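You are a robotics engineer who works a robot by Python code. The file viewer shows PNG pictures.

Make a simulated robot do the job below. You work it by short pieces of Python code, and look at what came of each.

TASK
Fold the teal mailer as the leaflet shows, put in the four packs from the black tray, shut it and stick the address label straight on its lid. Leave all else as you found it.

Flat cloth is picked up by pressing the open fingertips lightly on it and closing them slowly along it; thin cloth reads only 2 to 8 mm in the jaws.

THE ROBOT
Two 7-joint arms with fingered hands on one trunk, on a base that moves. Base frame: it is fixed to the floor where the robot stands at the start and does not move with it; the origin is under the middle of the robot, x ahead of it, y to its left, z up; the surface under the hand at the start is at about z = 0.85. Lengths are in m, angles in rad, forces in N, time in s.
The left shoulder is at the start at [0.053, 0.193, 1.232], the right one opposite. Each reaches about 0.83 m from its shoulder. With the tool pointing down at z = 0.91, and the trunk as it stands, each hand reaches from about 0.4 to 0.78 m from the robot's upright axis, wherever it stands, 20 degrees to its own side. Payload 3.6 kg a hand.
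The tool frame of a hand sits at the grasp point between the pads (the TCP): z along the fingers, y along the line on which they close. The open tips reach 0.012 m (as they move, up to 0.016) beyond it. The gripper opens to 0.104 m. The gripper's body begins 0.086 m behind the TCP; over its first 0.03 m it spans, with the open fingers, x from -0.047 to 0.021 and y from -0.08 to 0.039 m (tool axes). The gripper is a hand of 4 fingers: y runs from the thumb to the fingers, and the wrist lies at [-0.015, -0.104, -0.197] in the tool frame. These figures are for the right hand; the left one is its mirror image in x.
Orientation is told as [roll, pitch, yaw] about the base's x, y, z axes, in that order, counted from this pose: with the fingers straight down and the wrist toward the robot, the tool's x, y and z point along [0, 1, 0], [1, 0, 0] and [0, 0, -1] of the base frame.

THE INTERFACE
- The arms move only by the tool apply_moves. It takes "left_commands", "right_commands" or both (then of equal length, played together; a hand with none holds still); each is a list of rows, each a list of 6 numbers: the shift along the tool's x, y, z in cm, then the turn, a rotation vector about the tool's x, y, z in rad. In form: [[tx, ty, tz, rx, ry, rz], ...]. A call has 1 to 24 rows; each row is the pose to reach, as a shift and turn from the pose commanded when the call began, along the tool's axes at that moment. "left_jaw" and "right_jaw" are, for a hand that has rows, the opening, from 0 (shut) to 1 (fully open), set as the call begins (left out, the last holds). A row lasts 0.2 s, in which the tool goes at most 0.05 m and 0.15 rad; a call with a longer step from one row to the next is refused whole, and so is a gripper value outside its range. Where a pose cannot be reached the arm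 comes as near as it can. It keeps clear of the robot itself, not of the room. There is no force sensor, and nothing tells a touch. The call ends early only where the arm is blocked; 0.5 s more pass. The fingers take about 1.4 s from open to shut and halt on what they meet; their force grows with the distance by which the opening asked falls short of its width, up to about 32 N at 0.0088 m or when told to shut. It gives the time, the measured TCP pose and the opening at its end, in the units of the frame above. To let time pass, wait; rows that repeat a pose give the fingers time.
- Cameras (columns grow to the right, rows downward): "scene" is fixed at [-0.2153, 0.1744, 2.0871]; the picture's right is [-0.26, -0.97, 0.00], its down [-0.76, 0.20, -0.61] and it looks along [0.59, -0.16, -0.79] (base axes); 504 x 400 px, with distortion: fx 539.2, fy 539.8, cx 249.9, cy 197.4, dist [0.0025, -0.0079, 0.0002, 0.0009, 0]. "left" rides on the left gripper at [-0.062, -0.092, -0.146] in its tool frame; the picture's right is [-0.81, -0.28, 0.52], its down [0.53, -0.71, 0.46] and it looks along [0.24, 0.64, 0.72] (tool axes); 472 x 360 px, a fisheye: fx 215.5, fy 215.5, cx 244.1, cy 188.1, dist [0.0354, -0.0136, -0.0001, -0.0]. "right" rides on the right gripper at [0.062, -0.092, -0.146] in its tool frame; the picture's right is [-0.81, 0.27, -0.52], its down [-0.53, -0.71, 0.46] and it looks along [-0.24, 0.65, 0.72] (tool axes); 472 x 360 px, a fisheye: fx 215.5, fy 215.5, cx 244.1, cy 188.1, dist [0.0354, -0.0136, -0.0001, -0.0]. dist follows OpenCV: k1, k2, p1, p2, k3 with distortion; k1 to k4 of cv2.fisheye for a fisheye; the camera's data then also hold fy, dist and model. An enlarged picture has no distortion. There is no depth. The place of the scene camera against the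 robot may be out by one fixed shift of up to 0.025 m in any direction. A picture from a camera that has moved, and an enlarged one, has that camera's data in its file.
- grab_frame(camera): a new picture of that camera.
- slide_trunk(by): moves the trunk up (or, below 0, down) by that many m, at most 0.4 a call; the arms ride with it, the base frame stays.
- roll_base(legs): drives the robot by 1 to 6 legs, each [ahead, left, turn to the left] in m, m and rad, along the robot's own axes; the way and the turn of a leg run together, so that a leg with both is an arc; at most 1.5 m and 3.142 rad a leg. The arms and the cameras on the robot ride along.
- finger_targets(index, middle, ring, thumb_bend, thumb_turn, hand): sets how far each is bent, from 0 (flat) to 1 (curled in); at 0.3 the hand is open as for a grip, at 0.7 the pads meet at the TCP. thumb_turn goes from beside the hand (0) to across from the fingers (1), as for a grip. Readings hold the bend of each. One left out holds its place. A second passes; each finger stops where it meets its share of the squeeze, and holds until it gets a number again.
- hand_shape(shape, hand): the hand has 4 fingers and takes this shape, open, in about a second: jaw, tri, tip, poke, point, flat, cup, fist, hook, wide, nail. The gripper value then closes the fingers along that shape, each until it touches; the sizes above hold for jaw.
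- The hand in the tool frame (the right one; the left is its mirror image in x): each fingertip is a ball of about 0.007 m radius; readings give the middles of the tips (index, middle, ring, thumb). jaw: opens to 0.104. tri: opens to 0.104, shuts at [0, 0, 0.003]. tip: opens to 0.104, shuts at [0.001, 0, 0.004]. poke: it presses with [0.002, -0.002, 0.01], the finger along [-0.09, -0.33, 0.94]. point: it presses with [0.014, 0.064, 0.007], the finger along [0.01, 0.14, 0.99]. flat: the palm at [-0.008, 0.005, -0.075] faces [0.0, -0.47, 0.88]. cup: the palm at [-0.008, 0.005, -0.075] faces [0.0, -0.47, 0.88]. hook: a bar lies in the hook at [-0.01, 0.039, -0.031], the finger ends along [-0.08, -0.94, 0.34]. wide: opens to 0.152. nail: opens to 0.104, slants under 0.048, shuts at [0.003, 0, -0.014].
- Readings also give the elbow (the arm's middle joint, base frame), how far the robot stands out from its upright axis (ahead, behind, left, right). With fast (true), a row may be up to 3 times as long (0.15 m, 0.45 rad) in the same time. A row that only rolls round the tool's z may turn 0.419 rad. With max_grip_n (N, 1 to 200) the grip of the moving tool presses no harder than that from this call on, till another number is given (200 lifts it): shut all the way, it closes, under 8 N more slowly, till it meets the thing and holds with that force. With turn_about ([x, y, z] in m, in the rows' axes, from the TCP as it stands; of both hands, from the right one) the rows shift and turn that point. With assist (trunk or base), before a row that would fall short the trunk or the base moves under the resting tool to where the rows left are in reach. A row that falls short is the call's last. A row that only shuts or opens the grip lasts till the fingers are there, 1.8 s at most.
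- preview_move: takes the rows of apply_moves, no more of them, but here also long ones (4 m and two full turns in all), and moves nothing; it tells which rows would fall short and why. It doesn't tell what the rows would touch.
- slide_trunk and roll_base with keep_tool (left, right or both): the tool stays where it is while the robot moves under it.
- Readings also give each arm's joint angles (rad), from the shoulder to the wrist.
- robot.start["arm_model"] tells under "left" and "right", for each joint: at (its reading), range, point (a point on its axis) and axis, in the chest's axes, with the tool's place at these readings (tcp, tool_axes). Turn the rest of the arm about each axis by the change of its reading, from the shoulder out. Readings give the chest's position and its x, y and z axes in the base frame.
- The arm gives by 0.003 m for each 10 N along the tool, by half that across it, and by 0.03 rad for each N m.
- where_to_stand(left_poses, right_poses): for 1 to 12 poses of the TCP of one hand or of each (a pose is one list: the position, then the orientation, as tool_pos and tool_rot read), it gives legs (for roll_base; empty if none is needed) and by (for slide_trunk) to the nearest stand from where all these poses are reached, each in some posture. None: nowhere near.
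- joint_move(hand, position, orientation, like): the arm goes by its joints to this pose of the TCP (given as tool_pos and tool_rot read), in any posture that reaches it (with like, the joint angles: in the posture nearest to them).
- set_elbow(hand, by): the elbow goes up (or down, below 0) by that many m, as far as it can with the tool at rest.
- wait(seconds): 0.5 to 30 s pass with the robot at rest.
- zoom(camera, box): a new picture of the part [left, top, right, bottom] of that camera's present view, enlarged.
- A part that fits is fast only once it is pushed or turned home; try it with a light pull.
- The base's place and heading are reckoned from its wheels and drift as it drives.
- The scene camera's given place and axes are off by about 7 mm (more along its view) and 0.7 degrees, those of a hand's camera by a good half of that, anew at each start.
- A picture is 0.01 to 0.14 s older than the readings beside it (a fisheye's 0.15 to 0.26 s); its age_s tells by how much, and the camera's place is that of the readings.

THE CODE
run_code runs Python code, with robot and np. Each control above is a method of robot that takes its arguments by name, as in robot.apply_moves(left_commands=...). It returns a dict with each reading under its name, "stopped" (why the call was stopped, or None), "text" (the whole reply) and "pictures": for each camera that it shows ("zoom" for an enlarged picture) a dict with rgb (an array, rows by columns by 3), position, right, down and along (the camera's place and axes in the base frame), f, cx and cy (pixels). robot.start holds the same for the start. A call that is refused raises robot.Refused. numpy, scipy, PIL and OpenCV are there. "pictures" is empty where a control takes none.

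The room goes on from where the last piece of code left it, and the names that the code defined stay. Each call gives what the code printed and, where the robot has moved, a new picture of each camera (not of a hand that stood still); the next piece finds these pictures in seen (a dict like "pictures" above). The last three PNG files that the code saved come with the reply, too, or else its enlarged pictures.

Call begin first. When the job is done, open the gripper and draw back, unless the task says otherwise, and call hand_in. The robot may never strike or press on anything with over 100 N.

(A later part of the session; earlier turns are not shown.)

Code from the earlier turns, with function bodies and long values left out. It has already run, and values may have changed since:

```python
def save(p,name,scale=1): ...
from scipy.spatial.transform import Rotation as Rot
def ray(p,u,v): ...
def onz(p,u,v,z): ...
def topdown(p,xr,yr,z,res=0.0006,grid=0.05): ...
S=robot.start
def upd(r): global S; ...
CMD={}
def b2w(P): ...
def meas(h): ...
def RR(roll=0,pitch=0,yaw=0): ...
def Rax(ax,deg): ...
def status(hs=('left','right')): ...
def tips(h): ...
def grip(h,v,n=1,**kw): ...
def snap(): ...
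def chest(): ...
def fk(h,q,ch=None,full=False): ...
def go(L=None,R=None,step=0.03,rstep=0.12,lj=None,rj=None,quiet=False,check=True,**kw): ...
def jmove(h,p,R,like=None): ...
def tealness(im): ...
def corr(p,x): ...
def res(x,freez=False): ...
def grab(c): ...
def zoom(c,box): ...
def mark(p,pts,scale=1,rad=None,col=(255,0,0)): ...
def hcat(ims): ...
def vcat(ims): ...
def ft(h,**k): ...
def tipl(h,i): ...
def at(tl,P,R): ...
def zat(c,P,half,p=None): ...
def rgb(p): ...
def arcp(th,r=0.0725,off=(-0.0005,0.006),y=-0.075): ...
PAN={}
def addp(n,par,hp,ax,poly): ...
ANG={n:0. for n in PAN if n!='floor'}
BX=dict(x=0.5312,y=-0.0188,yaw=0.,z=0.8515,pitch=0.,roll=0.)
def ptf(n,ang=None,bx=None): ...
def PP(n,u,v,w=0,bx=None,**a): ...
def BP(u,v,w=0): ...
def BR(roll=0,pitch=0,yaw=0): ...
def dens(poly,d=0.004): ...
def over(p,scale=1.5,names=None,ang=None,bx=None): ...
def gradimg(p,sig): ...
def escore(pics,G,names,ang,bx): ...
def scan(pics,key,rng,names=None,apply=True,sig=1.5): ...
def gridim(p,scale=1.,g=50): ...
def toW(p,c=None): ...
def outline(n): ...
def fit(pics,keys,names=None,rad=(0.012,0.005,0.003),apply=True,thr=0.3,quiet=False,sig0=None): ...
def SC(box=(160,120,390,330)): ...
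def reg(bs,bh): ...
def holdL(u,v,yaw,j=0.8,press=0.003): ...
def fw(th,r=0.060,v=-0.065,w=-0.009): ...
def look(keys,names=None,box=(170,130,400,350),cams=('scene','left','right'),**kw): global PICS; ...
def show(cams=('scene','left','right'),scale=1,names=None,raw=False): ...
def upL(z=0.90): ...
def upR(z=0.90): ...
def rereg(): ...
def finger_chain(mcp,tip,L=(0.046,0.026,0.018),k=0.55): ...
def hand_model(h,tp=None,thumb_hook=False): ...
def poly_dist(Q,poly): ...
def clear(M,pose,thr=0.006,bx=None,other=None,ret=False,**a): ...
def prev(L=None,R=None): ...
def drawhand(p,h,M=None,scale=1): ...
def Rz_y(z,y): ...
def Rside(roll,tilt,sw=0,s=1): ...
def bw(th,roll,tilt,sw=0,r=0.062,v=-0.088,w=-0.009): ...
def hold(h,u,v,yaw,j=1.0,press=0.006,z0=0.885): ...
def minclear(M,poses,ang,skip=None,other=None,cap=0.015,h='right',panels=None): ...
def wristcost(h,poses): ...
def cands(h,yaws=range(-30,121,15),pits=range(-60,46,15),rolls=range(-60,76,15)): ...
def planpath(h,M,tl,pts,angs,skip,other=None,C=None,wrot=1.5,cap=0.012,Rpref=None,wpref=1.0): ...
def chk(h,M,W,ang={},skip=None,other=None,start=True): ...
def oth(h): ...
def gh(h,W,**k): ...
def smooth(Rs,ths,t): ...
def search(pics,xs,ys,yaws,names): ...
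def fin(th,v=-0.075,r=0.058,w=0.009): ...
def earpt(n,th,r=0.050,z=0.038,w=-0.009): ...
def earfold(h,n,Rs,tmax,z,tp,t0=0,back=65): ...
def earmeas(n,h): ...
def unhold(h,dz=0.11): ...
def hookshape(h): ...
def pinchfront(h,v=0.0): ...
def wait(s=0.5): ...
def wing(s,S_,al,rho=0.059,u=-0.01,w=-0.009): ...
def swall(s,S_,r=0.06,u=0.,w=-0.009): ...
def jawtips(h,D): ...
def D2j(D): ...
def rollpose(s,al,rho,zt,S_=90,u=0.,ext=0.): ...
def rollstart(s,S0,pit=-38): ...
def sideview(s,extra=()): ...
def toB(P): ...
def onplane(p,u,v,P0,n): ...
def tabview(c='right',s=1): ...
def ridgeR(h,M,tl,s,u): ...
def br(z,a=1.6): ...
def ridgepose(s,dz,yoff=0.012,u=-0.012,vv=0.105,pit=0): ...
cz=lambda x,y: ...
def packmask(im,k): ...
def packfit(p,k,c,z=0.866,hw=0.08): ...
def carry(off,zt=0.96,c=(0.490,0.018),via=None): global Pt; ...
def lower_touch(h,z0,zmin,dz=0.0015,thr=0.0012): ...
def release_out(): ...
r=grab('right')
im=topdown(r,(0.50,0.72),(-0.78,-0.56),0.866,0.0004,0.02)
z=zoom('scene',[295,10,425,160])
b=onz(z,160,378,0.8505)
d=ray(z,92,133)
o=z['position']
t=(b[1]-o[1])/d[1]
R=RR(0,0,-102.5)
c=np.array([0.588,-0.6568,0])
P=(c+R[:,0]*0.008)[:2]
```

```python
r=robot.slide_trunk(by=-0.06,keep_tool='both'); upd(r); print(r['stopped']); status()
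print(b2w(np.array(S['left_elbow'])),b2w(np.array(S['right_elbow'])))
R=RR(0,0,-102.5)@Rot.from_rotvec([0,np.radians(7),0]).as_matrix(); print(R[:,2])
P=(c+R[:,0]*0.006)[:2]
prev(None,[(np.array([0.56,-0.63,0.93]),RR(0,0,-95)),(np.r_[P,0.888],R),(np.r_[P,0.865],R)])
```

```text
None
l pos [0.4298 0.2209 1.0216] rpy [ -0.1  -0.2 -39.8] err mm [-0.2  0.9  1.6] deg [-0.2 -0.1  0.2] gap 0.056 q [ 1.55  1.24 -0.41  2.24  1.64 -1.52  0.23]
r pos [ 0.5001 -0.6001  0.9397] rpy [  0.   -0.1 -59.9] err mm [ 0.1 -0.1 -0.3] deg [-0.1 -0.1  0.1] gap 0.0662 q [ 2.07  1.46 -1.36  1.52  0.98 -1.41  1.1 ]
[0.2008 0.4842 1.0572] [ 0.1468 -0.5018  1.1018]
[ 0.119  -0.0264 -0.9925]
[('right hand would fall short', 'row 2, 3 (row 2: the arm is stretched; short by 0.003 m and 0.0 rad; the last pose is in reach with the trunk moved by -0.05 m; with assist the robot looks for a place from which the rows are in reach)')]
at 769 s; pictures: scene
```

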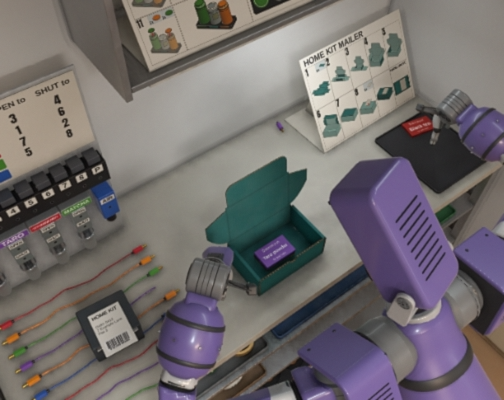

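```python
for t in (10,13,16):
    R=RR(0,0,-102.5)@Rot.from_rotvec([0,np.radians(t),0]).as_matrix(); P=(c+R[:,0]*0.004)[:2]
    print(t); prev(None,[(np.array([0.56,-0.63,0.93]),RR(0,0,-95)),(np.r_[P,0.888],R),(np.r_[P,0.865],R)])
print(b2w(np.array(S['chest position'])))
```

```text
10
reach ok
13
reach ok
16
reach ok
[ 0.0715 -0.0018  1.108 ]
at 769 s; pictures: scene
```

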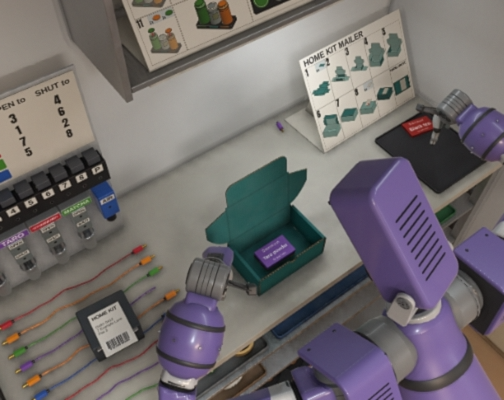

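```python
R=RR(0,0,-102.5)@Rot.from_rotvec([0,np.radians(11.5),0]).as_matrix()@Rot.from_rotvec([np.radians(-1.5),0,0]).as_matrix(); P=(c+R[:,0]*0.005)[:2]
go(R=[(np.array([0.56,-0.63,0.93]),RR(0,0,-95)),(np.r_[P,0.885],R)],rj=1.0,step=0.02); wait(0.6)
print(tips('right'), b2w(np.array(S['right_elbow'])))
r=grab('right'); im=topdown(r,(0.50,0.70),(-0.76,-0.56),0.867,0.0004,0.02); z=zat('scene',np.r_[P,0.87],42); save(hcat([rgb(r),im,rgb(z)]),'a.png')
```

```text
r pos [ 0.5933 -0.6573  0.8847] rpy [  11.6   -1.5 -102.9] err mm [ 0.5  0.5 -0.3] deg [-0.  -0.1 -0.1] gap 0.0976 q [ 2.    0.91 -1.31  0.63  0.73 -1.37  1.62]
[[ 0.5853 -0.7172  0.8845]
 [ 0.5697 -0.7134  0.8801]
 [ 0.5532 -0.7098  0.8793]
 [ 0.6062 -0.5982  0.8824]] [ 0.2982 -0.4243  1.0731]
at 772 s; pictures: scene, right, a.png
```

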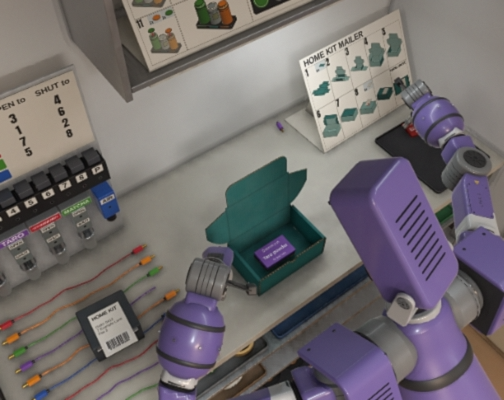

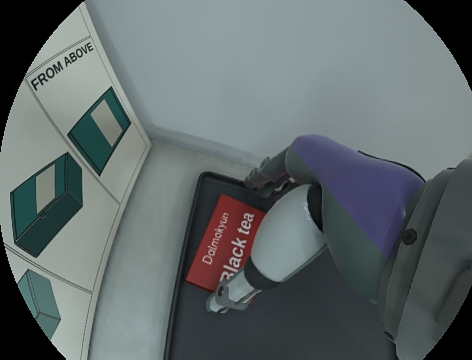

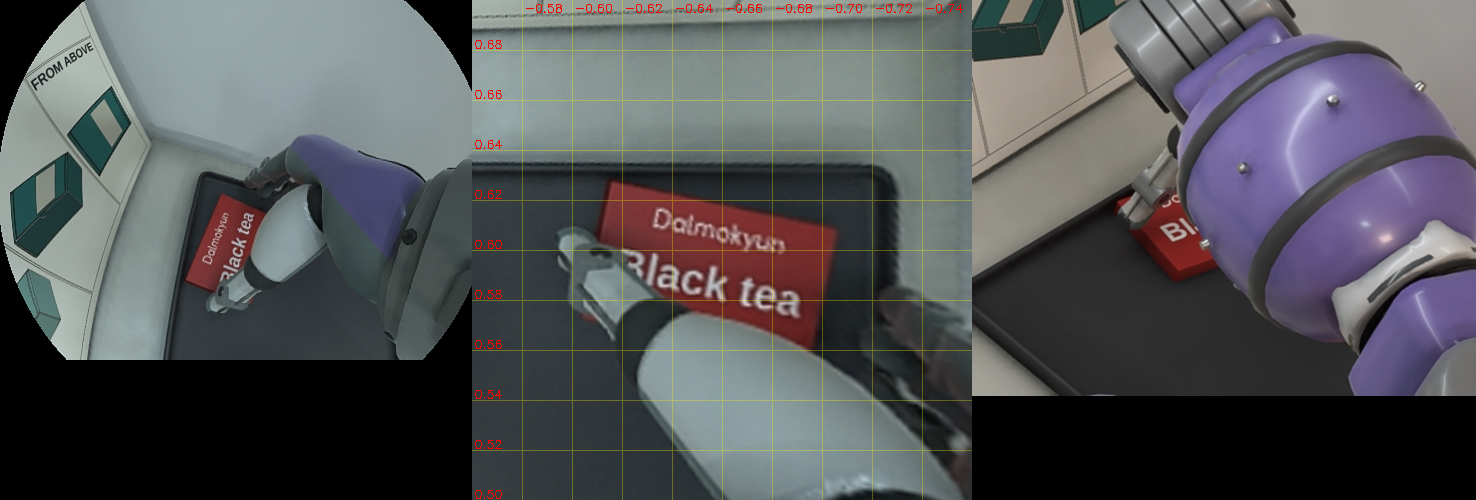

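```python
gh('right',(np.r_[P+[0.0,0.0015],0.8658],None),step=0.006); print(tips('right'))
r=grip('right',0.0,1,max_grip_n=8); status(['right']); print(tips('right')); Pg=meas('right')
gh('right',(CMD['right'][0]+[-0.006,0.001,0.012],None),step=0.005); wait(0.5)
r=grab('right'); save(rgb(r),'a.png'); print(S['right_fingertips'])
```

```text
r pos [ 0.5933 -0.6552  0.8665] rpy [  11.4   -1.5 -102.9] err mm [0.5 1.2 0.7] deg [-0.1  0.1 -0.1] gap 0.0975 q [ 1.96  0.9  -1.3   0.61  0.73 -1.34  1.64]
[[ 0.5855 -0.7151  0.8662]
 [ 0.57   -0.71    0.8631]
 [ 0.5534 -0.7077  0.8611]
 [ 0.6063 -0.5962  0.8641]]
r pos [ 0.5931 -0.6554  0.8669] rpy [  11.4   -1.7 -102.9] err mm [0.3 0.9 1.1] deg [-0.2  0.1 -0.1] gap 0.0888 q [ 1.96  0.9  -1.3   0.61  0.73 -1.34  1.65]
[[ 0.5877 -0.7098  0.8659]
 [ 0.5706 -0.7067  0.8626]
 [ 0.5536 -0.7029  0.8624]
 [ 0.6054 -0.6065  0.8625]]
r pos [ 0.586  -0.6563  0.8798] rpy [  11.4   -1.5 -102.9] err mm [-0.8 -1.   2. ] deg [-0.1  0.1 -0.1] gap 0.087 q [ 1.96  0.95 -1.3   0.7   0.73 -1.39  1.66]
[[0.0062, 0.0541, 0.0039], [-0.0103, 0.0541, 0.0048], [-0.0286, 0.0549, 0.0005], [0.0006, -0.0507, 0.0032]]
at 778 s; pictures: scene, right, a.png
```

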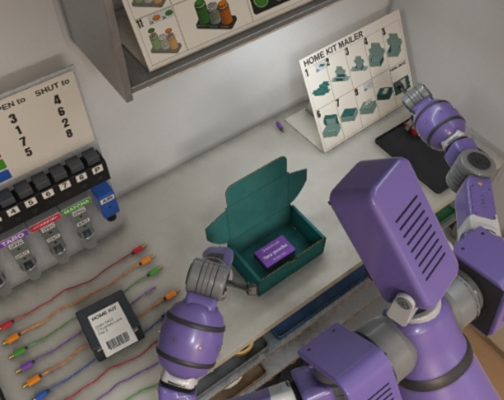

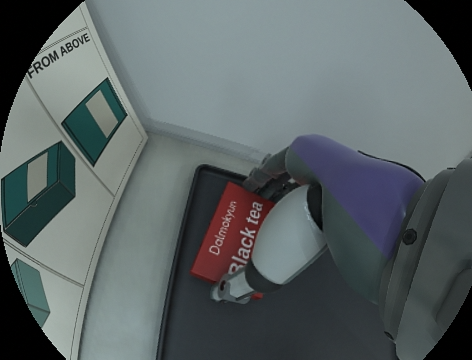

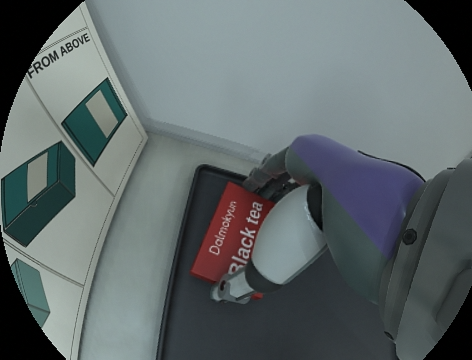

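```python
gh('right',[(np.array([0.495,-0.595,0.878]),None)],step=0.02,quiet=True)
gh('right',[(np.array([0.495,-0.595,0.8672]),None)],step=0.005)
grip('right',1.0,3); wait(0.5)
gh('right',[(np.array([0.493,-0.595,0.90]),None),(np.array([0.48,-0.57,0.93]),RR(0,0,-70)),(np.array([0.46,-0.52,0.94]),RR(0,0,-35))],step=0.015); wait(0.6)
r=grab('right'); cc,an,im=packfit(r,'red',(0.49,-0.595)); z=zat('scene',np.r_[cc,0.87],42); c2,an2,im2=packfit(z,'red',cc); save(hcat([rgb(r),im,im2]),'a.png')
```

```text
r pos [ 0.4947 -0.595   0.8667] rpy [  11.5   -1.5 -102.9] err mm [-0.3  0.  -0.5] deg [-0.1  0.  -0.1] gap 0.0869 q [ 1.85  1.35 -1.34  1.52  0.82 -1.61  2.03]
r pos [ 0.4604 -0.5191  0.9401] rpy [  0.2  -0.2 -35.1] err mm [0.4 0.9 0.1] deg [ 0.  -0.3 -0.1] gap 0.0967 q [ 1.89  1.68 -1.21  1.91  1.14 -1.24  0.9 ]
red [ 0.4924 -0.5859] [0.0587 0.0854] -12.9
red [ 0.4952 -0.5758] [0.0628 0.073 ] -13.0
at 792 s; pictures: scene, right, a.png
```

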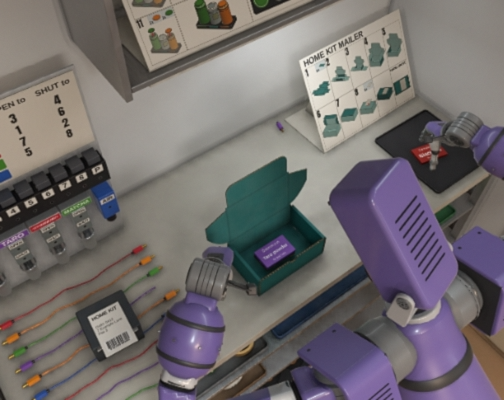

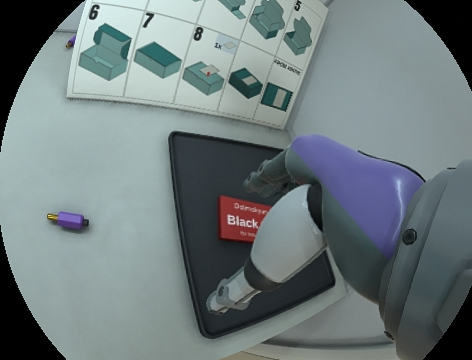

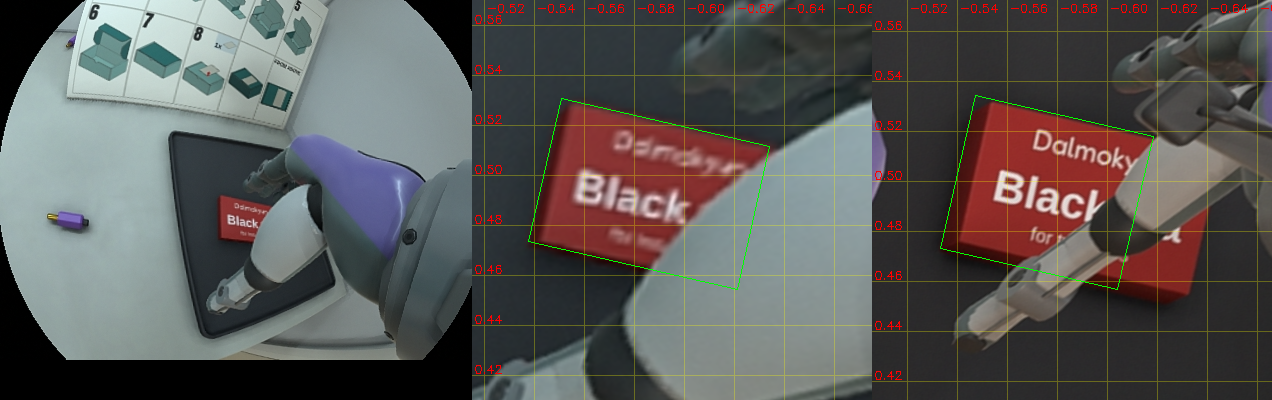

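```python
R=RR(0,0,-13); c=np.array([0.4915,-0.594,0]); P=(c+R[:,0]*0.008)[:2]
go(R=[(np.r_[P,0.92],R),(np.r_[P,0.885],R)],rj=0.76,step=0.02); wait(0.5)
gh('right',(np.r_[P,0.8652],None),step=0.006); print(tips('right'))
r=grip('right',0.0,1,max_grip_n=8); status(['right']); print(tips('right'))
gh('right',(CMD['right'][0]+[0,0,0.04],None),step=0.008); wait(0.5)
r=grab('right'); save(rgb(r),'a.png'); print(S['right_fingertips'])
```

```text
r pos [ 0.494  -0.5865  0.8848] rpy [  0.1  -0.2 -13.3] err mm [ 0.7 -0.3 -0.2] deg [ 0.1 -0.2 -0.3] gap 0.0809 q [ 1.78  1.59 -1.27  1.46  1.52 -0.87  0.12]
r pos [ 0.4954 -0.5862  0.8666] rpy [  0.1  -0.4 -12.9] err mm [ 2.1 -0.   1.4] deg [-0.  -0.4  0.1] gap 0.0804 q [ 1.75  1.58 -1.29  1.44  1.53 -0.81  0.1 ]
[[ 0.5417 -0.5909  0.8634]
 [ 0.5374 -0.6069  0.8633]
 [ 0.5348 -0.6239  0.867 ]
 [ 0.45   -0.5755  0.8629]]
r pos [ 0.4955 -0.5863  0.8664] rpy [  0.1  -0.3 -12.9] err mm [ 2.2 -0.1  1.2] deg [-0.  -0.3  0.1] gap 0.0555 q [ 1.75  1.58 -1.29  1.44  1.53 -0.81  0.1 ]
[[ 0.5278 -0.5874  0.8617]
 [ 0.5234 -0.6044  0.8621]
 [ 0.5193 -0.6204  0.8655]
 [ 0.4566 -0.5777  0.8633]]
r pos [ 0.4939 -0.5867  0.9057] rpy [  0.1  -0.1 -12.9] err mm [ 0.6 -0.5  0.5] deg [ 0.1 -0.1  0.1] gap 0.0526 q [ 1.8   1.59 -1.21  1.46  1.52 -0.94  0.1 ]
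[[0.0062, 0.0317, 0.0049], [-0.0106, 0.0314, 0.0032], [-0.0276, 0.0314, -0.0002], [0.0004, -0.0366, 0.0035]]
at 801 s; pictures: scene, right, a.png
```

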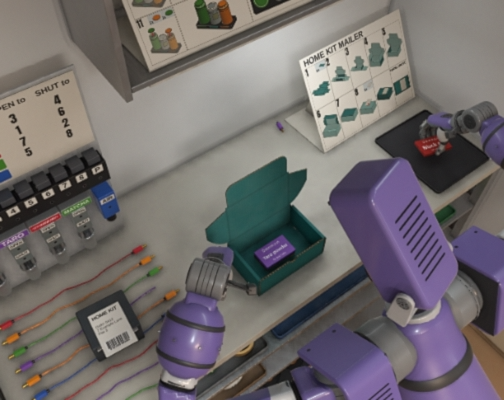

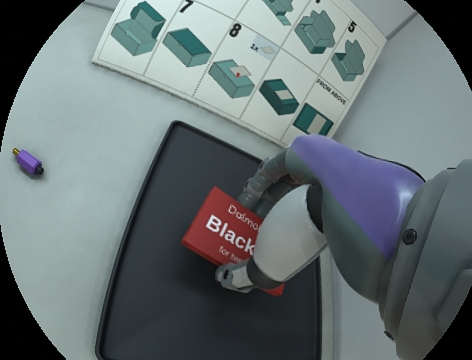

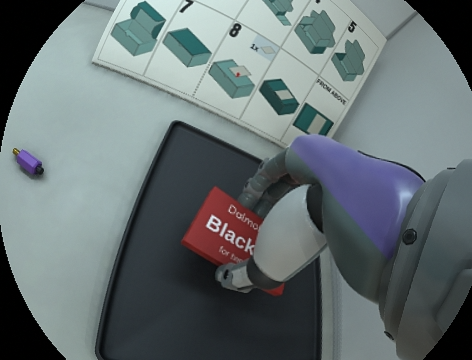

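```python
gh('right',(np.array([0.47,-0.52,0.96]),None),step=0.02,quiet=True)
r=robot.slide_trunk(by=0.13,keep_tool='both'); upd(r); print(r['stopped']); status()
r,z,l=carry((-0.0085,-0.0025),0.945,c=(0.489,0.018))
lower_touch('right',0.909,0.902); status(['right'])
r=grab('right'); z=zat('scene',BP(0,0,0.05),60); l=zat('left',BP(0,0,0.05),60)
save(hcat([rgb(r),rgb(z),rgb(l)]),'a.png')
```

```text
None
l pos [0.4285 0.2207 1.0204] rpy [ -0.2  -0.1 -39.8] err mm [-1.5  0.7  0.4] deg [-0.2  0.   0.2] gap 0.056 q [ 1.06  1.31 -0.6   2.23  1.37 -1.12  0.14]
r pos [ 0.4707 -0.5194  0.9599] rpy [  0.1  -0.1 -12.9] err mm [ 0.7  0.6 -0.1] deg [ 0.1 -0.1  0.1] gap 0.0514 q [ 1.49  1.58 -1.33  1.67  1.28 -0.74  0.46]
r pos [0.4917 0.0268 0.9469] rpy [ 0.2 -0.3 -0.7] err mm [0.1 0.3 1.9] deg [ 0.2 -0.3 -0. ] gap 0.051 q [ 1.6   0.34 -1.46  1.9   0.6  -1.62  1.48]
[[909.0, 0.5], [907.5, 1.4], [906.0, 1.3], [904.5, 0.3], [903.0, 1.7], [901.5, 1.6]]
r pos [0.4909 0.027  0.9031] rpy [ 0.2 -0.3 -0.7] err mm [-0.7  0.5  1.6] deg [ 0.2 -0.3 -0. ] gap 0.0509 q [ 1.52  0.34 -1.5   1.85  0.51 -1.55  1.5 ]
at 816 s; pictures: scene, right, a.png
```

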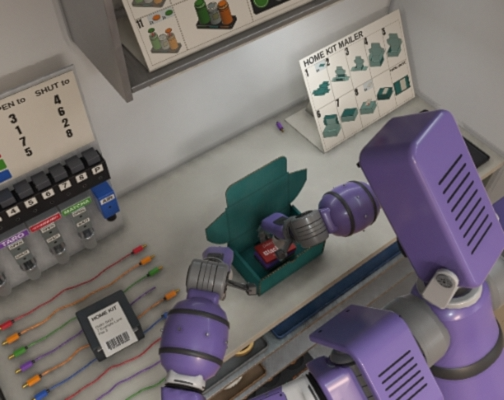

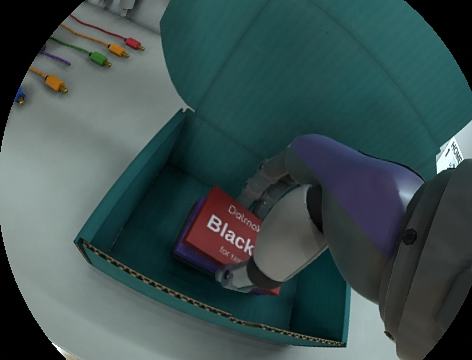

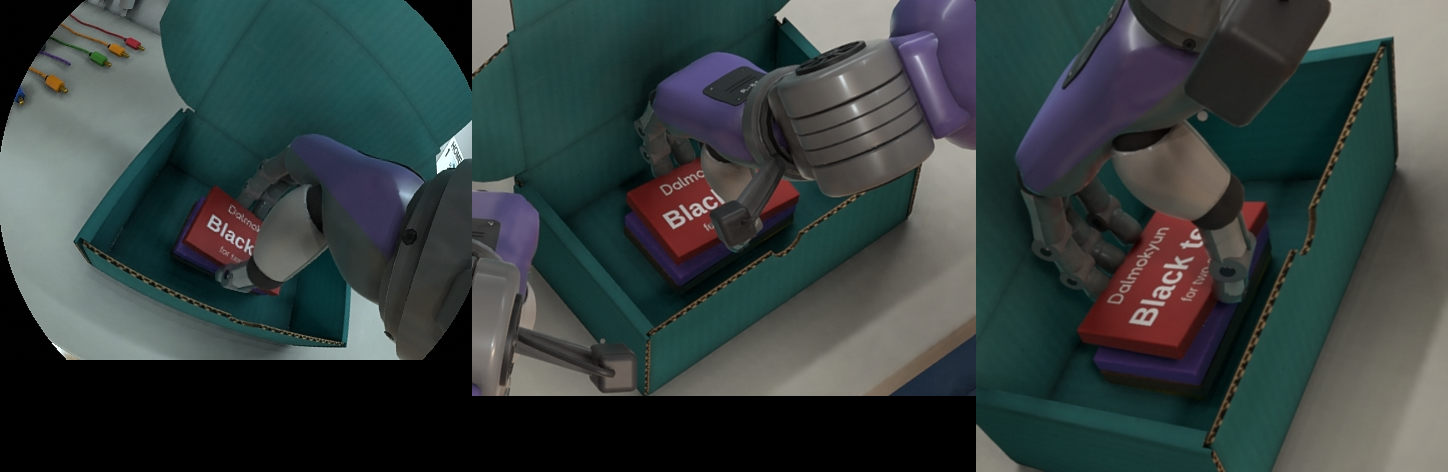

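```python
for i in range(2): gh('right',(CMD['right'][0]-[0.0005,0,0.002],None))
r,z=release_out()
look(['x','y','yaw','B','lid'],['F','B','lid','T','Dl','Dr','Sl','Sr']); fit(list(PICS.values()),['B','lid','T','Dl','Dr'],['lid','T','Dl','Dr'],rad=(0.005,0.003)); show()
packfit(z,'red',(0.49,0.018),0.901)
```

```text
r pos [0.4918 0.0274 0.9002] rpy [ 0.2 -0.3 -0.7] err mm [0.7 1.  0.7] deg [ 0.2 -0.3 -0. ] gap 0.0509 q [ 1.52  0.33 -1.51  1.85  0.5  -1.55  1.5 ]
r pos [0.4916 0.0259 0.8992] rpy [ 0.2 -0.3 -0.7] err mm [ 1.  -0.6  1.7] deg [ 0.2 -0.3 -0. ] gap 0.0509 q [ 1.52  0.34 -1.51  1.85  0.5  -1.55  1.5 ]
r pos [ 0.4597 -0.0225  1.0013] rpy [-0.  -0.1 -0.7] err mm [-0.9  1.   1.3] deg [-0.  -0.1 -0. ] gap 0.0666 q [ 1.65  0.5  -1.36  2.15  0.72 -1.75  1.48]
{'x': 0.4894, 'y': 0.0149, 'yaw': -0.2, 'B': 83.9, 'lid': 2.0} n 1045 in 651
{'B': 85.8, 'lid': -1.4, 'T': 0.0, 'Dl': 1.4, 'Dr': -3.6} n 343 in 261
red [0.4854 0.022 ] [0.0585 0.0955] -3.1
at 822 s; pictures: scene, right, b.png, a.png
```

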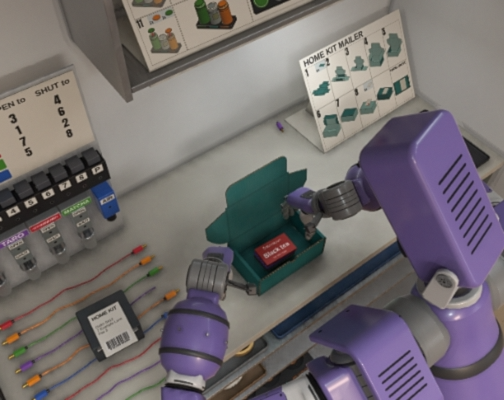

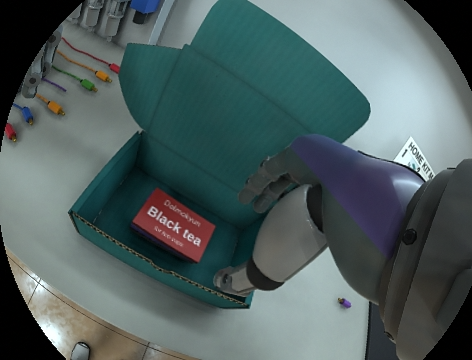

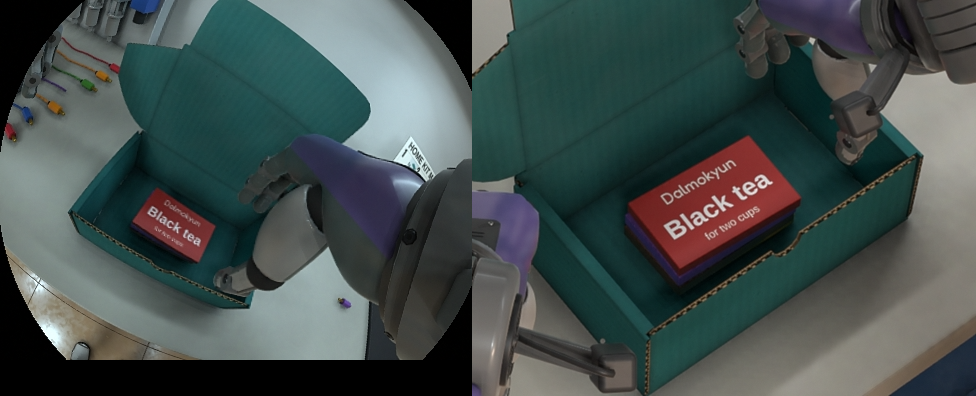

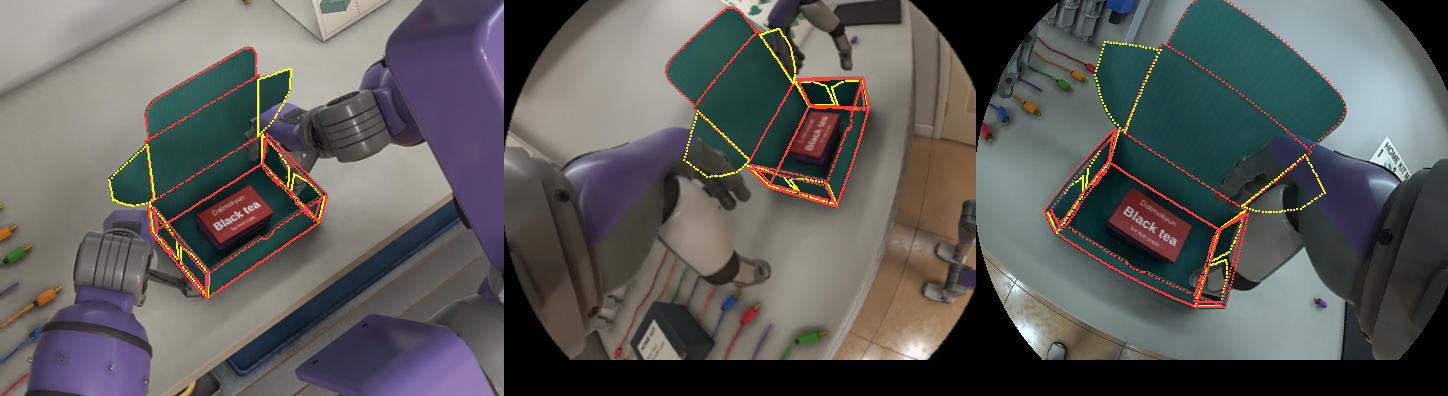

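```python
for n in ('lid','T','Dl','Dr','F','B'): print(n,PAN[n][0],np.round(PAN[n][1],4),np.round(PAN[n][2],4),np.round(PAN[n][3][:,:2],4).tolist())
z=zat('scene',PP('lid',0.22,0,0),70); r=grab('right')
save(hcat([rgb(z),rgb(r)]),'a.png')
```

```text
lid B [0.1398 0.     0.    ] [ 0. -1.  0.] [[0.1398, 0.097], [0.2698, 0.097], [0.2698, -0.097], [0.1398, -0.097]]
T lid [0.2698 0.     0.    ] [ 0. -1.  0.] [[0.2698, 0.0925], [0.315, 0.0925], [0.33, 0.086], [0.3365, 0.071], [0.3365, -0.071], [0.33, -0.086], [0.315, -0.0925], [0.2698, -0.0925]]
Dl lid [0.     0.0955 0.    ] [1. 0. 0.] [[0.142, 0.0955], [0.146, 0.113], [0.156, 0.13], [0.174, 0.146], [0.196, 0.161], [0.24, 0.161], [0.262, 0.0955]]
Dr lid [ 0.     -0.0955  0.    ] [-1.  0.  0.] [[0.142, -0.0955], [0.146, -0.113], [0.156, -0.13], [0.174, -0.146], [0.196, -0.161], [0.24, -0.161], [0.262, -0.0955]]
F floor [-0.0673  0.      0.    ] [0. 1. 0.] [[-0.0673, 0.105], [-0.1397, 0.105], [-0.1397, 0.011], [-0.132, 0.008], [-0.129, 0.0], [-0.132, -0.008], [-0.1397, -0.011], [-0.1397, -0.105], [-0.0673, -0.105]]
B floor [0.0673 0.     0.    ] [ 0. -1.  0.] [[0.0673, 0.105], [0.1398, 0.105], [0.1398, -0.105], [0.0673, -0.105]]
at 822 s; pictures: a.png
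```

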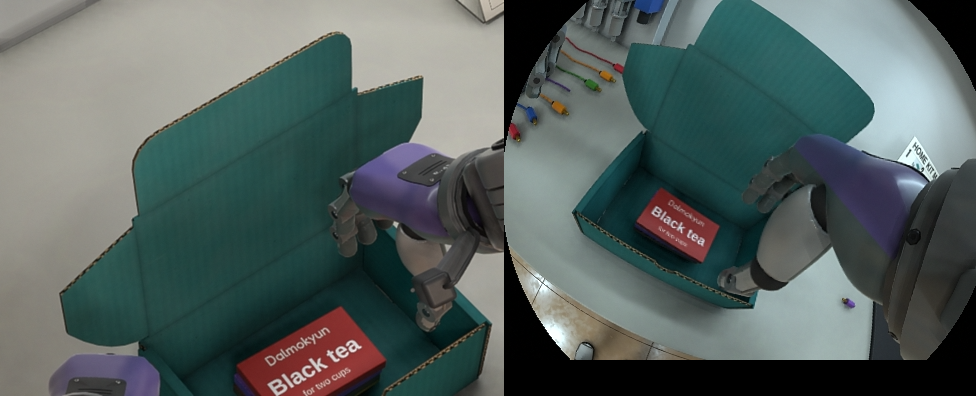

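```python
print([j['range'] if isinstance(j,dict) else j for j in (robot.start['arm_model']['right']['joints'] if isinstance(robot.start['arm_model']['right'],dict) and 'joints' in robot.start['arm_model']['right'] else [])] or robot.start['arm_model']['right'])
print(np.round(RR(0,30,0),2), np.round(RR(0,-30,0),2))
def Rphi(phi,yaw=0):
    p=np.radians(phi); return Rax('z',BX['yaw']+yaw)@Rz_y([np.sin(p),0,-np.cos(p)],[np.cos(p),0,np.sin(p)])
def Tpose(tau,phi,s=0.05,v=-0.04,**a):
    R=Rphi(phi); return at(np.array([0,0,0.0035]),PP('T',0.2698+s,v,0,T=tau,**a),R)
path=[(0,20),(20,35),(45,52),(70,65),(90,72),(110,78)]
W=[Tpose(*x) for x in path]
for w in W: print(w[0])
up=(W[0][0]-0.04*W[0][1][:,2],W[0][1])
prev(None,[(np.array([0.44,-0.05,1.1]),Rphi(20)),up]+W)
```

```text
{'at': [1.64148, 0.64193, -0.99798, 1.96035, -2.28132, 1.7277, -2.10539], 'range': [[-1.15192, 2.96706], [-0.40143, 2.56563], [-2.56563, 2.56563], [0.03491, 2.51327], [-2.86234, 2.86234], [-2.00713, 2.00713], [-3.00197, 3.00197]], 'point': [[0.02, -0.1246, 0.0], [0.02, -0.1926, 0.0], [0.0948, -0.2487, 0.0053], [0.2828, -0.3598, 0.0345], [0.321, -0.2901, 0.0895], [0.3456, -0.1237, 0.1897], [0.3927, -0.1237, 0.1613]], 'axis': [[0.0, -1.0, 0.0], [0.0706, 0.0, -0.9975], [0.7989, -0.5987, 0.0566], [-0.3831, -0.4341, 0.8154], [0.1254, 0.8501, 0.5115], [-0.4439, 0.5092, -0.7374], [0.8568, 0.0, -0.5157]], 'slides': [False, False, False, False, False, False, False], 'tcp': [0.5162, -0.1087, 0.0458], 'tool_axes': [[-0.0002, 1.0, -0.0002], [0.9275, 0.0003, 0.3739], [0.3739, -0.0001, -0.9275]]}
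[[ 0.    0.87 -0.5 ]
 [ 1.    0.    0.  ]
 [ 0.   -0.5  -0.87]] [[ 0.    0.87  0.5 ]
 [ 1.    0.    0.  ]
 [ 0.    0.5  -0.87]]
[ 0.5785 -0.0254  1.1062]
[ 0.5603 -0.0254  1.1045]
[ 0.5403 -0.0253  1.094 ]
[ 0.5265 -0.0252  1.0763]
[ 0.5216 -0.0252  1.0592]
[ 0.5229 -0.0252  1.0415]
reach ok
at 822 s; pictures: scene
```

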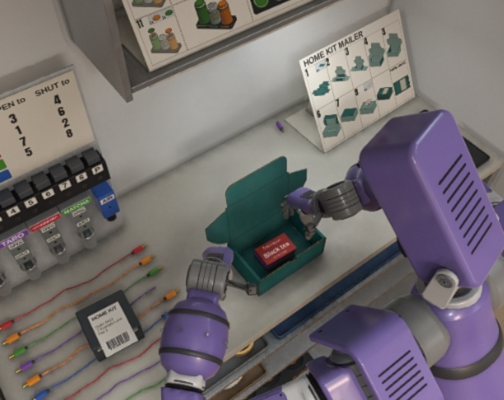

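```python
JO=np.array([[0.006,0.059,0.003],[-0.011,0.059,0.004],[-0.028,0.06,0],[0,-0.06,0.002]]); JS=np.array([[0.006,0.007,0.004],[-0.011,0.007,0.004],[-0.027,0.008,0],[0,-0.008,0.003]])
def jawtips(h,j):
    t=JS+(JO-JS)*j
    return t*np.array([-1 if h=='left' else 1,1,1])
def JM(h,j): return hand_model(h,jawtips(h,j))
Ra=BR(0,0,-90); ja=0.9; tl=jawtips('left',ja)[:2].mean(0)
A=at(tl,np.array([0.487,0.040,0.900+0.007]),Ra); print(A[0])
print(clear(JM('left',ja),A,0.03))
for (tau,phi),w in zip(path,W): print(tau,clear(JM('right',0.02),w,0.012,other=(JM('left',ja),A),T=tau),'|',clear(JM('left',ja),A,0.02,T=tau))
print(clear(JM('right',0.4),W[0],0.012))
print(chk('right',JM('right',0.6),[(np.array([0.44,-0.05,1.12]),Rphi(15)),(np.array([0.50,-0.03,1.16]),Rphi(20)),(up[0]+[0,0,0.015],up[1]),up],other=oth('right')))
prev([(A[0]+[0,0,0.08],Ra),A],None)
```

```text
[0.4847 0.0938 0.9106]
eFl/thT:20 eBl/thT:22 Sl/thB:30 Sl/thP:20 Sl/thT:15 Ml/thB:30 Ml/thP:20 Ml/thT:18 Il/thP:26 Il/thT:22
0 T/idxM:4 T/idxT:-1 T/midM:4 T/midT:-1 T/ringM:5 T/ringT:-1 T/thT:-1 | Sl/thP:20 Sl/thT:15 Ml/thP:20 Ml/thT:18
20 T/idxM:5 T/idxT:0 T/midM:6 T/midT:0 T/ringM:7 T/ringT:-1 T/thT:0 | Sl/thP:20 Sl/thT:15 Ml/thP:20 Ml/thT:18
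45 T/idxM:8 T/idxT:0 T/midM:8 T/midT:0 T/ringM:9 T/ringT:0 T/thT:0 | Sl/thP:20 Sl/thT:15 Ml/thP:20 Ml/thT:18
70 T/idxM:11 T/idxT:0 T/midM:11 T/midT:0 T/ringT:1 T/thT:0 | Sl/thP:20 Sl/thT:15 Ml/thP:20 Ml/thT:18
90 T/idxT:0 T/midT:0 T/ringT:2 T/thP:9 T/thT:0 | T/palm:15 Sl/thP:20 Sl/thT:15 Ml/thP:20 Ml/thT:18
110 T/idxT:-1 T/midT:-1 T/ringT:2 T/thP:6 T/thT:-1 | T/palm:0 Sl/thP:20 Sl/thT:15 Ml/thP:20 Ml/thT:18

[30, 30, 30, 30]
reach ok
at 822 s; pictures: scene
```

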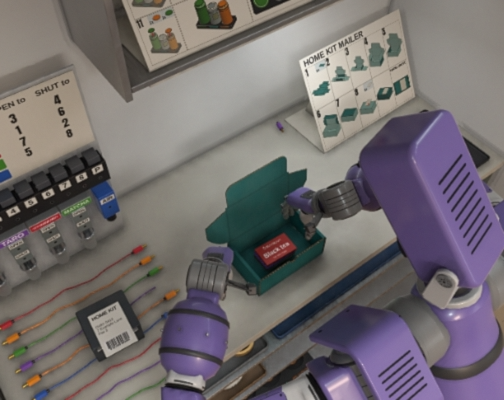

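```python
for yaw,phi,ja in [(-60,-8,1.0),(-65,-5,1.0),(-70,0,1.0),(-55,-12,0.9)]:
    Ra=Rphi(phi,yaw); tl=jawtips('left',ja)[:2].mean(0)
    A=at(tl,np.array([0.482,0.044,0.900+0.007]),Ra); print(yaw,phi,A[0],(A[0]+jawtips('left',ja)@Ra.T).round(3).tolist())
    print('  ',clear(JM('left',ja),A,0.03,T=112,other=(JM('right',0.02),W[-1])))
    print('  ',[clear(JM('left',ja),A,-1,other=(JM('right',0.02),w)) for w in W])
```

```text
-60 -8 [0.4511 0.0931 0.9187] [[0.475, 0.04, 0.907], [0.489, 0.048, 0.907], [0.505, 0.055, 0.91], [0.421, 0.145, 0.925]]
   F/thP:24 F/thT:16 T/palm:17 eFl/thP:26 eFl/thT:16 Sl/thP:20 Sl/thT:11 Ml/thP:21 Ml/thT:11 Il/thP:25 Il/thT:18
   ['', '', '', '', '', '']
-65 -5 [0.4552 0.096  0.9156] [[0.474, 0.04, 0.907], [0.49, 0.048, 0.907], [0.506, 0.054, 0.91], [0.43, 0.15, 0.919]]
   F/thP:26 F/thT:22 T/palm:17 eFl/thP:28 eFl/thT:22 Sl/thP:21 Sl/thT:17 Ml/thP:21 Ml/thT:17 Il/thP:27 Il/thT:23
   ['', '', '', '', '', '']
-70 0 [0.4597 0.0987 0.9105] [[0.474, 0.041, 0.908], [0.49, 0.047, 0.906], [0.506, 0.052, 0.91], [0.439, 0.155, 0.908]]
   F/thT:30 T/palm:22 eFl/thP:30 eFl/thT:27 Sl/thP:23 Sl/thT:22 Ml/thP:23 Ml/thT:23 Il/thP:29 Il/thT:28
   ['', '', '', '', '', '']
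-55 -12 [0.4504 0.0852 0.9217] [[0.475, 0.039, 0.907], [0.489, 0.049, 0.907], [0.504, 0.057, 0.91], [0.42, 0.13, 0.931]]
   F/thP:22 F/thT:3 T/palm:13 eFl/thP:24 eFl/thT:5 Sl/thP:20 Sl/thT:-1 Ml/thP:21 Ml/thT:1 Il/thP:22 Il/thT:5
   ['', '', 'other:cam/cam:28', '', '', '']
at 822 s; pictures: none, as the robot has not moved
```

```python
Ra=Rphi(0,-70); ja=1.0; tl=jawtips('left',ja)[:2].mean(0); A=at(tl,np.array([0.483,0.042,0.907]),Ra)
go(R=[(np.array([0.44,-0.05,1.12]),Rphi(15)),(np.array([0.50,-0.03,1.16]),Rphi(20)),(up[0]+[0,0,0.005],up[1])],rj=0.4,max_grip_n=200)
go(L=[(np.array([0.44,0.15,1.01]),Ra),(A[0]+[0,0,0.06],Ra),(A[0]+[0,0,0.015],Ra)],lj=1.0,max_grip_n=200,step=0.02); wait(0.5)
lower_touch('left',A[0][2]+0.002,A[0][2]-0.014,dz=0.002,thr=0.0035); print(tips('left'))
look(['x','y','yaw'],['F','Sl','Sr']); fit(list(PICS.values()),['B','lid','T'],['lid','T','Dl','Dr'],rad=(0.005,0.003)); show()
```

```text
r pos [ 0.5646 -0.025   1.1483] rpy [  0.1 -19.9  -0.4] err mm [-0.2  0.4 -0.5] deg [ 0.1  0.1 -0.2] gap 0.042 q [ 2.05  0.5  -1.43  1.97  0.73 -1.58  1.41]
l pos [0.4598 0.0985 0.9263] rpy [ -0.1   0.1 -70. ] err mm [-0.9  1.8  0.8] deg [0.1 0.1 0.2] gap 0.0984 q [ 1.13  0.81 -0.83  1.93  1.31 -1.21 -0.38]
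[[912.5, 0.2], [910.5, 0.7], [908.5, 0.8], [906.5, 2.0], [904.5, 1.1], [902.5, 2.0], [900.5, 3.5], [898.5, 5.0]]
[[0.4761 0.0416 0.9011]
 [0.4919 0.046  0.8999]
 [0.5078 0.0507 0.9028]
 [0.4419 0.1529 0.9007]]
{'x': 0.4902, 'y': 0.0147, 'yaw': -0.1} n 439 in 354
{'B': 87.1, 'lid': -3.4, 'T': 1.0} n 319 in 211
at 833 s; pictures: scene, right, left, a.png
```

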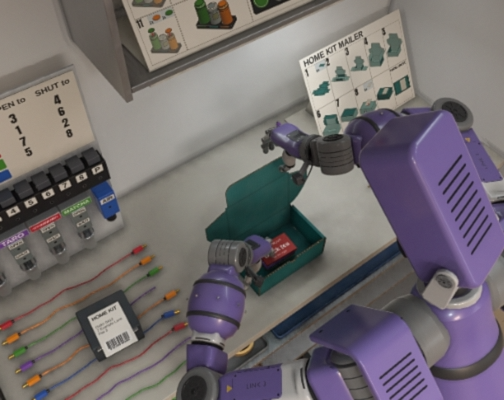

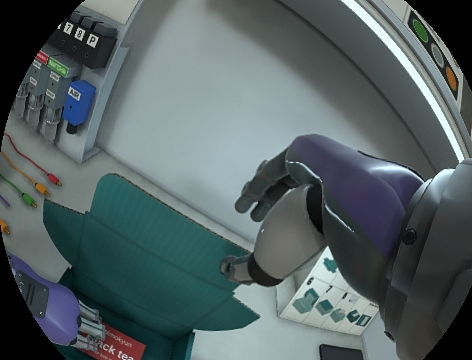

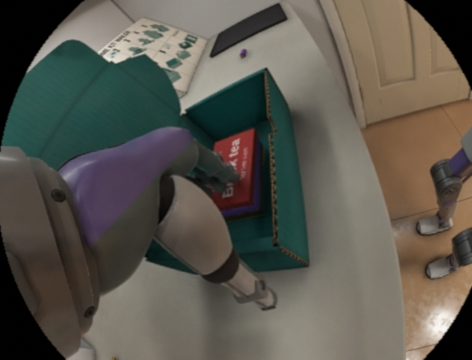

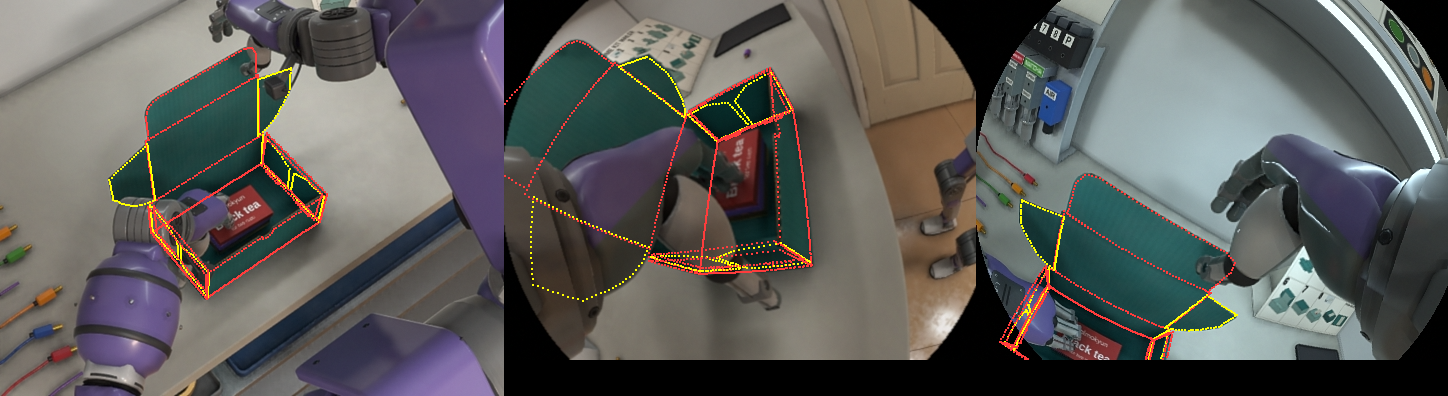

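```python
W=[Tpose(*x) for x in [(0,15),(0,20)]]
go(R=[(W[0][0]+[0,0,0.03],W[0][1]),W[0]],step=0.012)
grip('right',0.0,1,max_grip_n=25); wait(0.5); status(['right']); print(S['right_fingertips'])
path=[(8,28),(20,38),(32,46),(45,54)]
go(R=[Tpose(*x) for x in path],step=0.005,rstep=0.05); wait(0.5); print(S['right_fingertips'])
ANG['T']=45
look([],box=(170,100,400,330)); fit(list(PICS.values()),['lid'],['lid','Dl','Dr'],rad=(0.012,0.005,0.003)); fit(list(PICS.values()),['T'],['T'],rad=(0.012,0.005,0.003)); show()
```

```text
r pos [ 0.5796 -0.024   1.1064] rpy [ -0.1 -15.    0. ] err mm [-0.2  1.6  0.2] deg [-0.1 -0.   0.1] gap 0.042 q [ 1.98  0.48 -1.45  1.88  0.73 -1.51  1.37]
r pos [ 0.5794 -0.0241  1.1061] rpy [ -0.1 -14.8   0.1] err mm [-0.4  1.4 -0.1] deg [-0.1  0.2  0.2] gap 0.0002 q [ 1.98  0.48 -1.45  1.88  0.74 -1.5   1.36]
[[0.0057, 0.0028, 0.0046], [-0.0119, 0.0042, 0.0034], [-0.0278, 0.0043, 0.0009], [-0.0003, -0.0086, 0.0019]]
r pos [ 0.54   -0.0262  1.0987] rpy [  0.2 -54.1   0.1] err mm [-1.2 -0.8  4.5] deg [ 0.1 -0.1  0.4] gap 0.0002 q [ 1.82  0.51 -1.8   2.23 -0.27 -1.74  1.73]
[[0.0051, 0.0052, 0.0037], [-0.0115, 0.0049, 0.0025], [-0.0264, 0.0054, 0.0013], [0.0004, -0.0076, 0.0019]]
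{'lid': 0.3} n 186 in 100
{'T': 38.3} n 104 in 51
at 841 s; pictures: scene, right, a.png
```

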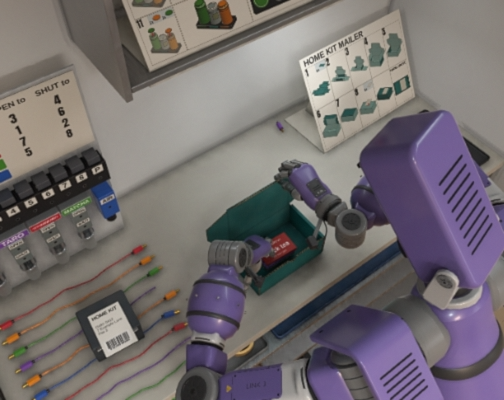

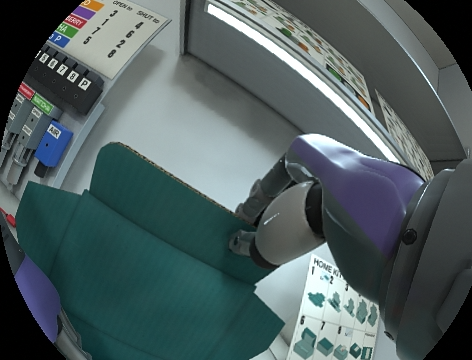

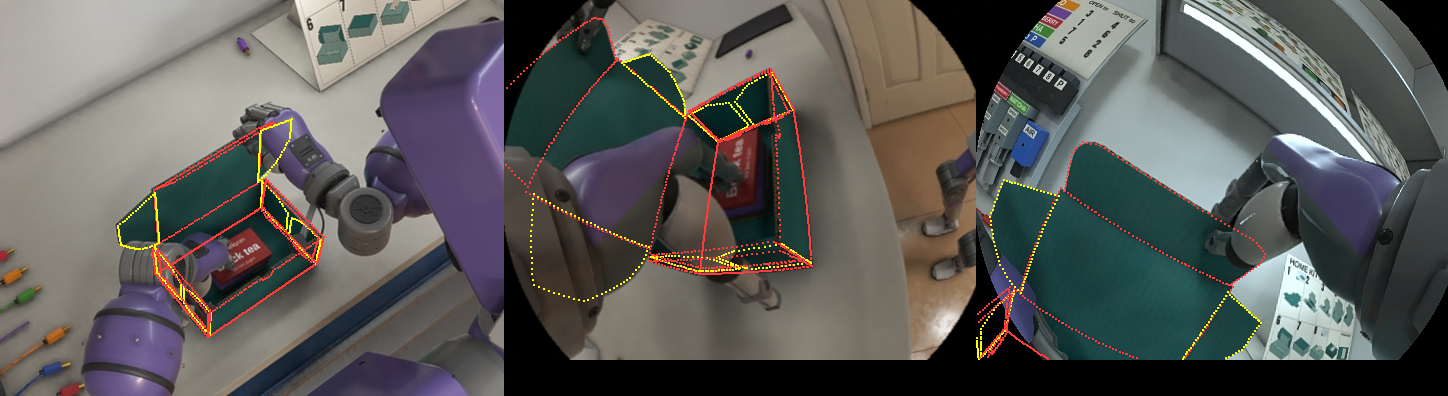

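```python
ANG['lid']=-2.5
path=[(55,61),(70,68),(85,73)]
go(R=[Tpose(*x) for x in path],step=0.005,rstep=0.05); wait(0.5); print(S['right_fingertips'])
ANG['T']=80
look([],box=(170,100,400,330)); fit(list(PICS.values()),['lid'],['lid','Dl','Dr'],rad=(0.012,0.005,0.003)); fit(list(PICS.values()),['T'],['T'],rad=(0.012,0.005,0.003)); show()
print(b2w(np.array(S['right_elbow'])))
```

```text
r pos [ 0.518  -0.0254  1.068 ] rpy [  0.3 -73.6  -0.3] err mm [-2.8  0.   4.6] deg [ 0.1 -0.6  0.2] gap 0.0002 q [ 1.57  0.48 -1.91  2.09 -0.9  -1.81  1.75]
[[0.0077, 0.0033, 0.0044], [-0.0109, 0.0043, 0.0021], [-0.0261, 0.0049, -0.0006], [0.0009, -0.0081, 0.0019]]
{'lid': -2.3} n 188 in 127
{'T': 83.0} n 198 in 121
[ 0.3217 -0.3163  1.1093]
at 843 s; pictures: scene, right, a.png
```

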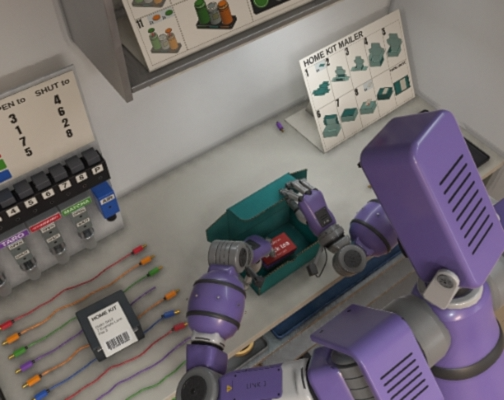

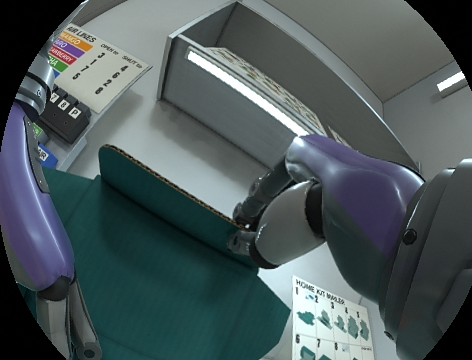

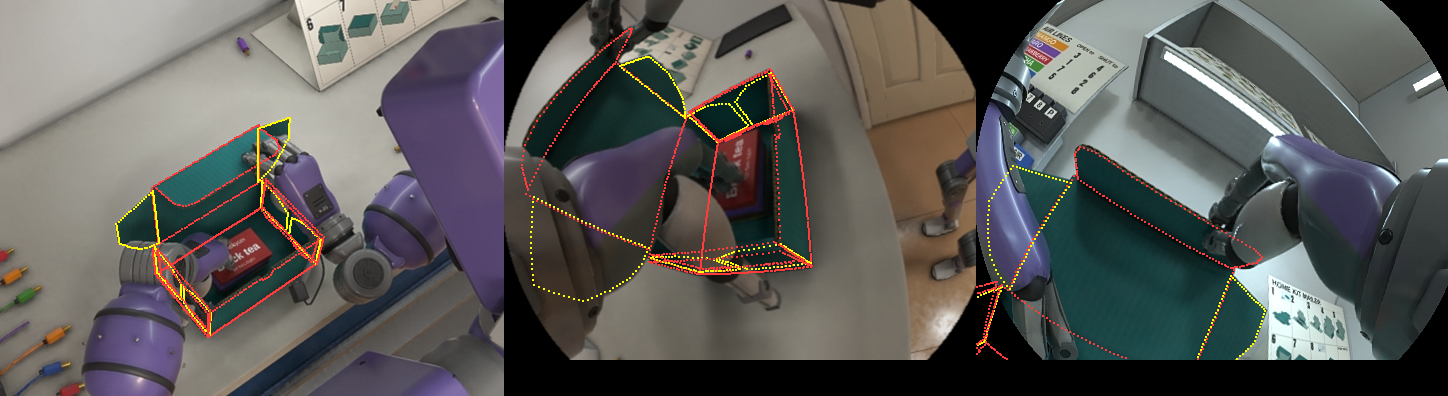

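```python
path=[(100,78),(118,84)]
Wp=[Tpose(*x) for x in path]
print([clear(hand_model('right'),w,0.01,other=oth('right'),T=t[0]) for w,t in zip(Wp,path)], clear(hand_model('left'),CMD['left'],0.03,T=118))
go(R=Wp,step=0.005,rstep=0.05,max_grip_n=14); wait(1.0); print(S['right_fingertips'])
ANG['T']=112
look([],box=(170,100,400,330)); fit(list(PICS.values()),['lid'],['lid','Dl','Dr'],rad=(0.012,0.005,0.003)); fit(list(PICS.values()),['T'],['T'],rad=(0.012,0.005,0.003)); show()
```

```text
['T/idxM:9 T/idxT:-5 T/midT:-3 T/ringT:-2 T/thP:8 T/thT:-2', 'T/idxT:-6 T/midT:-4 T/ringT:-2 T/thP:5 T/thT:-3'] F/thB:27 F/thP:25 F/thT:28 T/palm:24 eFl/thB:26 eFl/thP:23 eFl/thT:23 Sl/thB:19 Sl/thP:16 Sl/thT:19 Ml/thB:19 Ml/thP:16 Ml/thT:22 Il/thB:23 Il/thP:22 Il/thT:26
r pos [ 0.5223 -0.0238  1.0405] rpy [ -2.4 -84.7   2.6] err mm [-0.9  1.6  6.2] deg [-0.2 -0.7  0.3] gap 0.0002 q [ 1.35  0.46 -1.82  1.86 -1.24 -1.72  1.82]
[[0.0031, 0.0043, 0.004], [-0.0114, 0.0047, 0.0021], [-0.0281, 0.0032, -0.0002], [0.0, -0.0092, 0.0033]]
{'lid': -3.4} n 217 in 143
{'T': 114.6} n 130 in 109
at 846 s; pictures: scene, right, a.png
```

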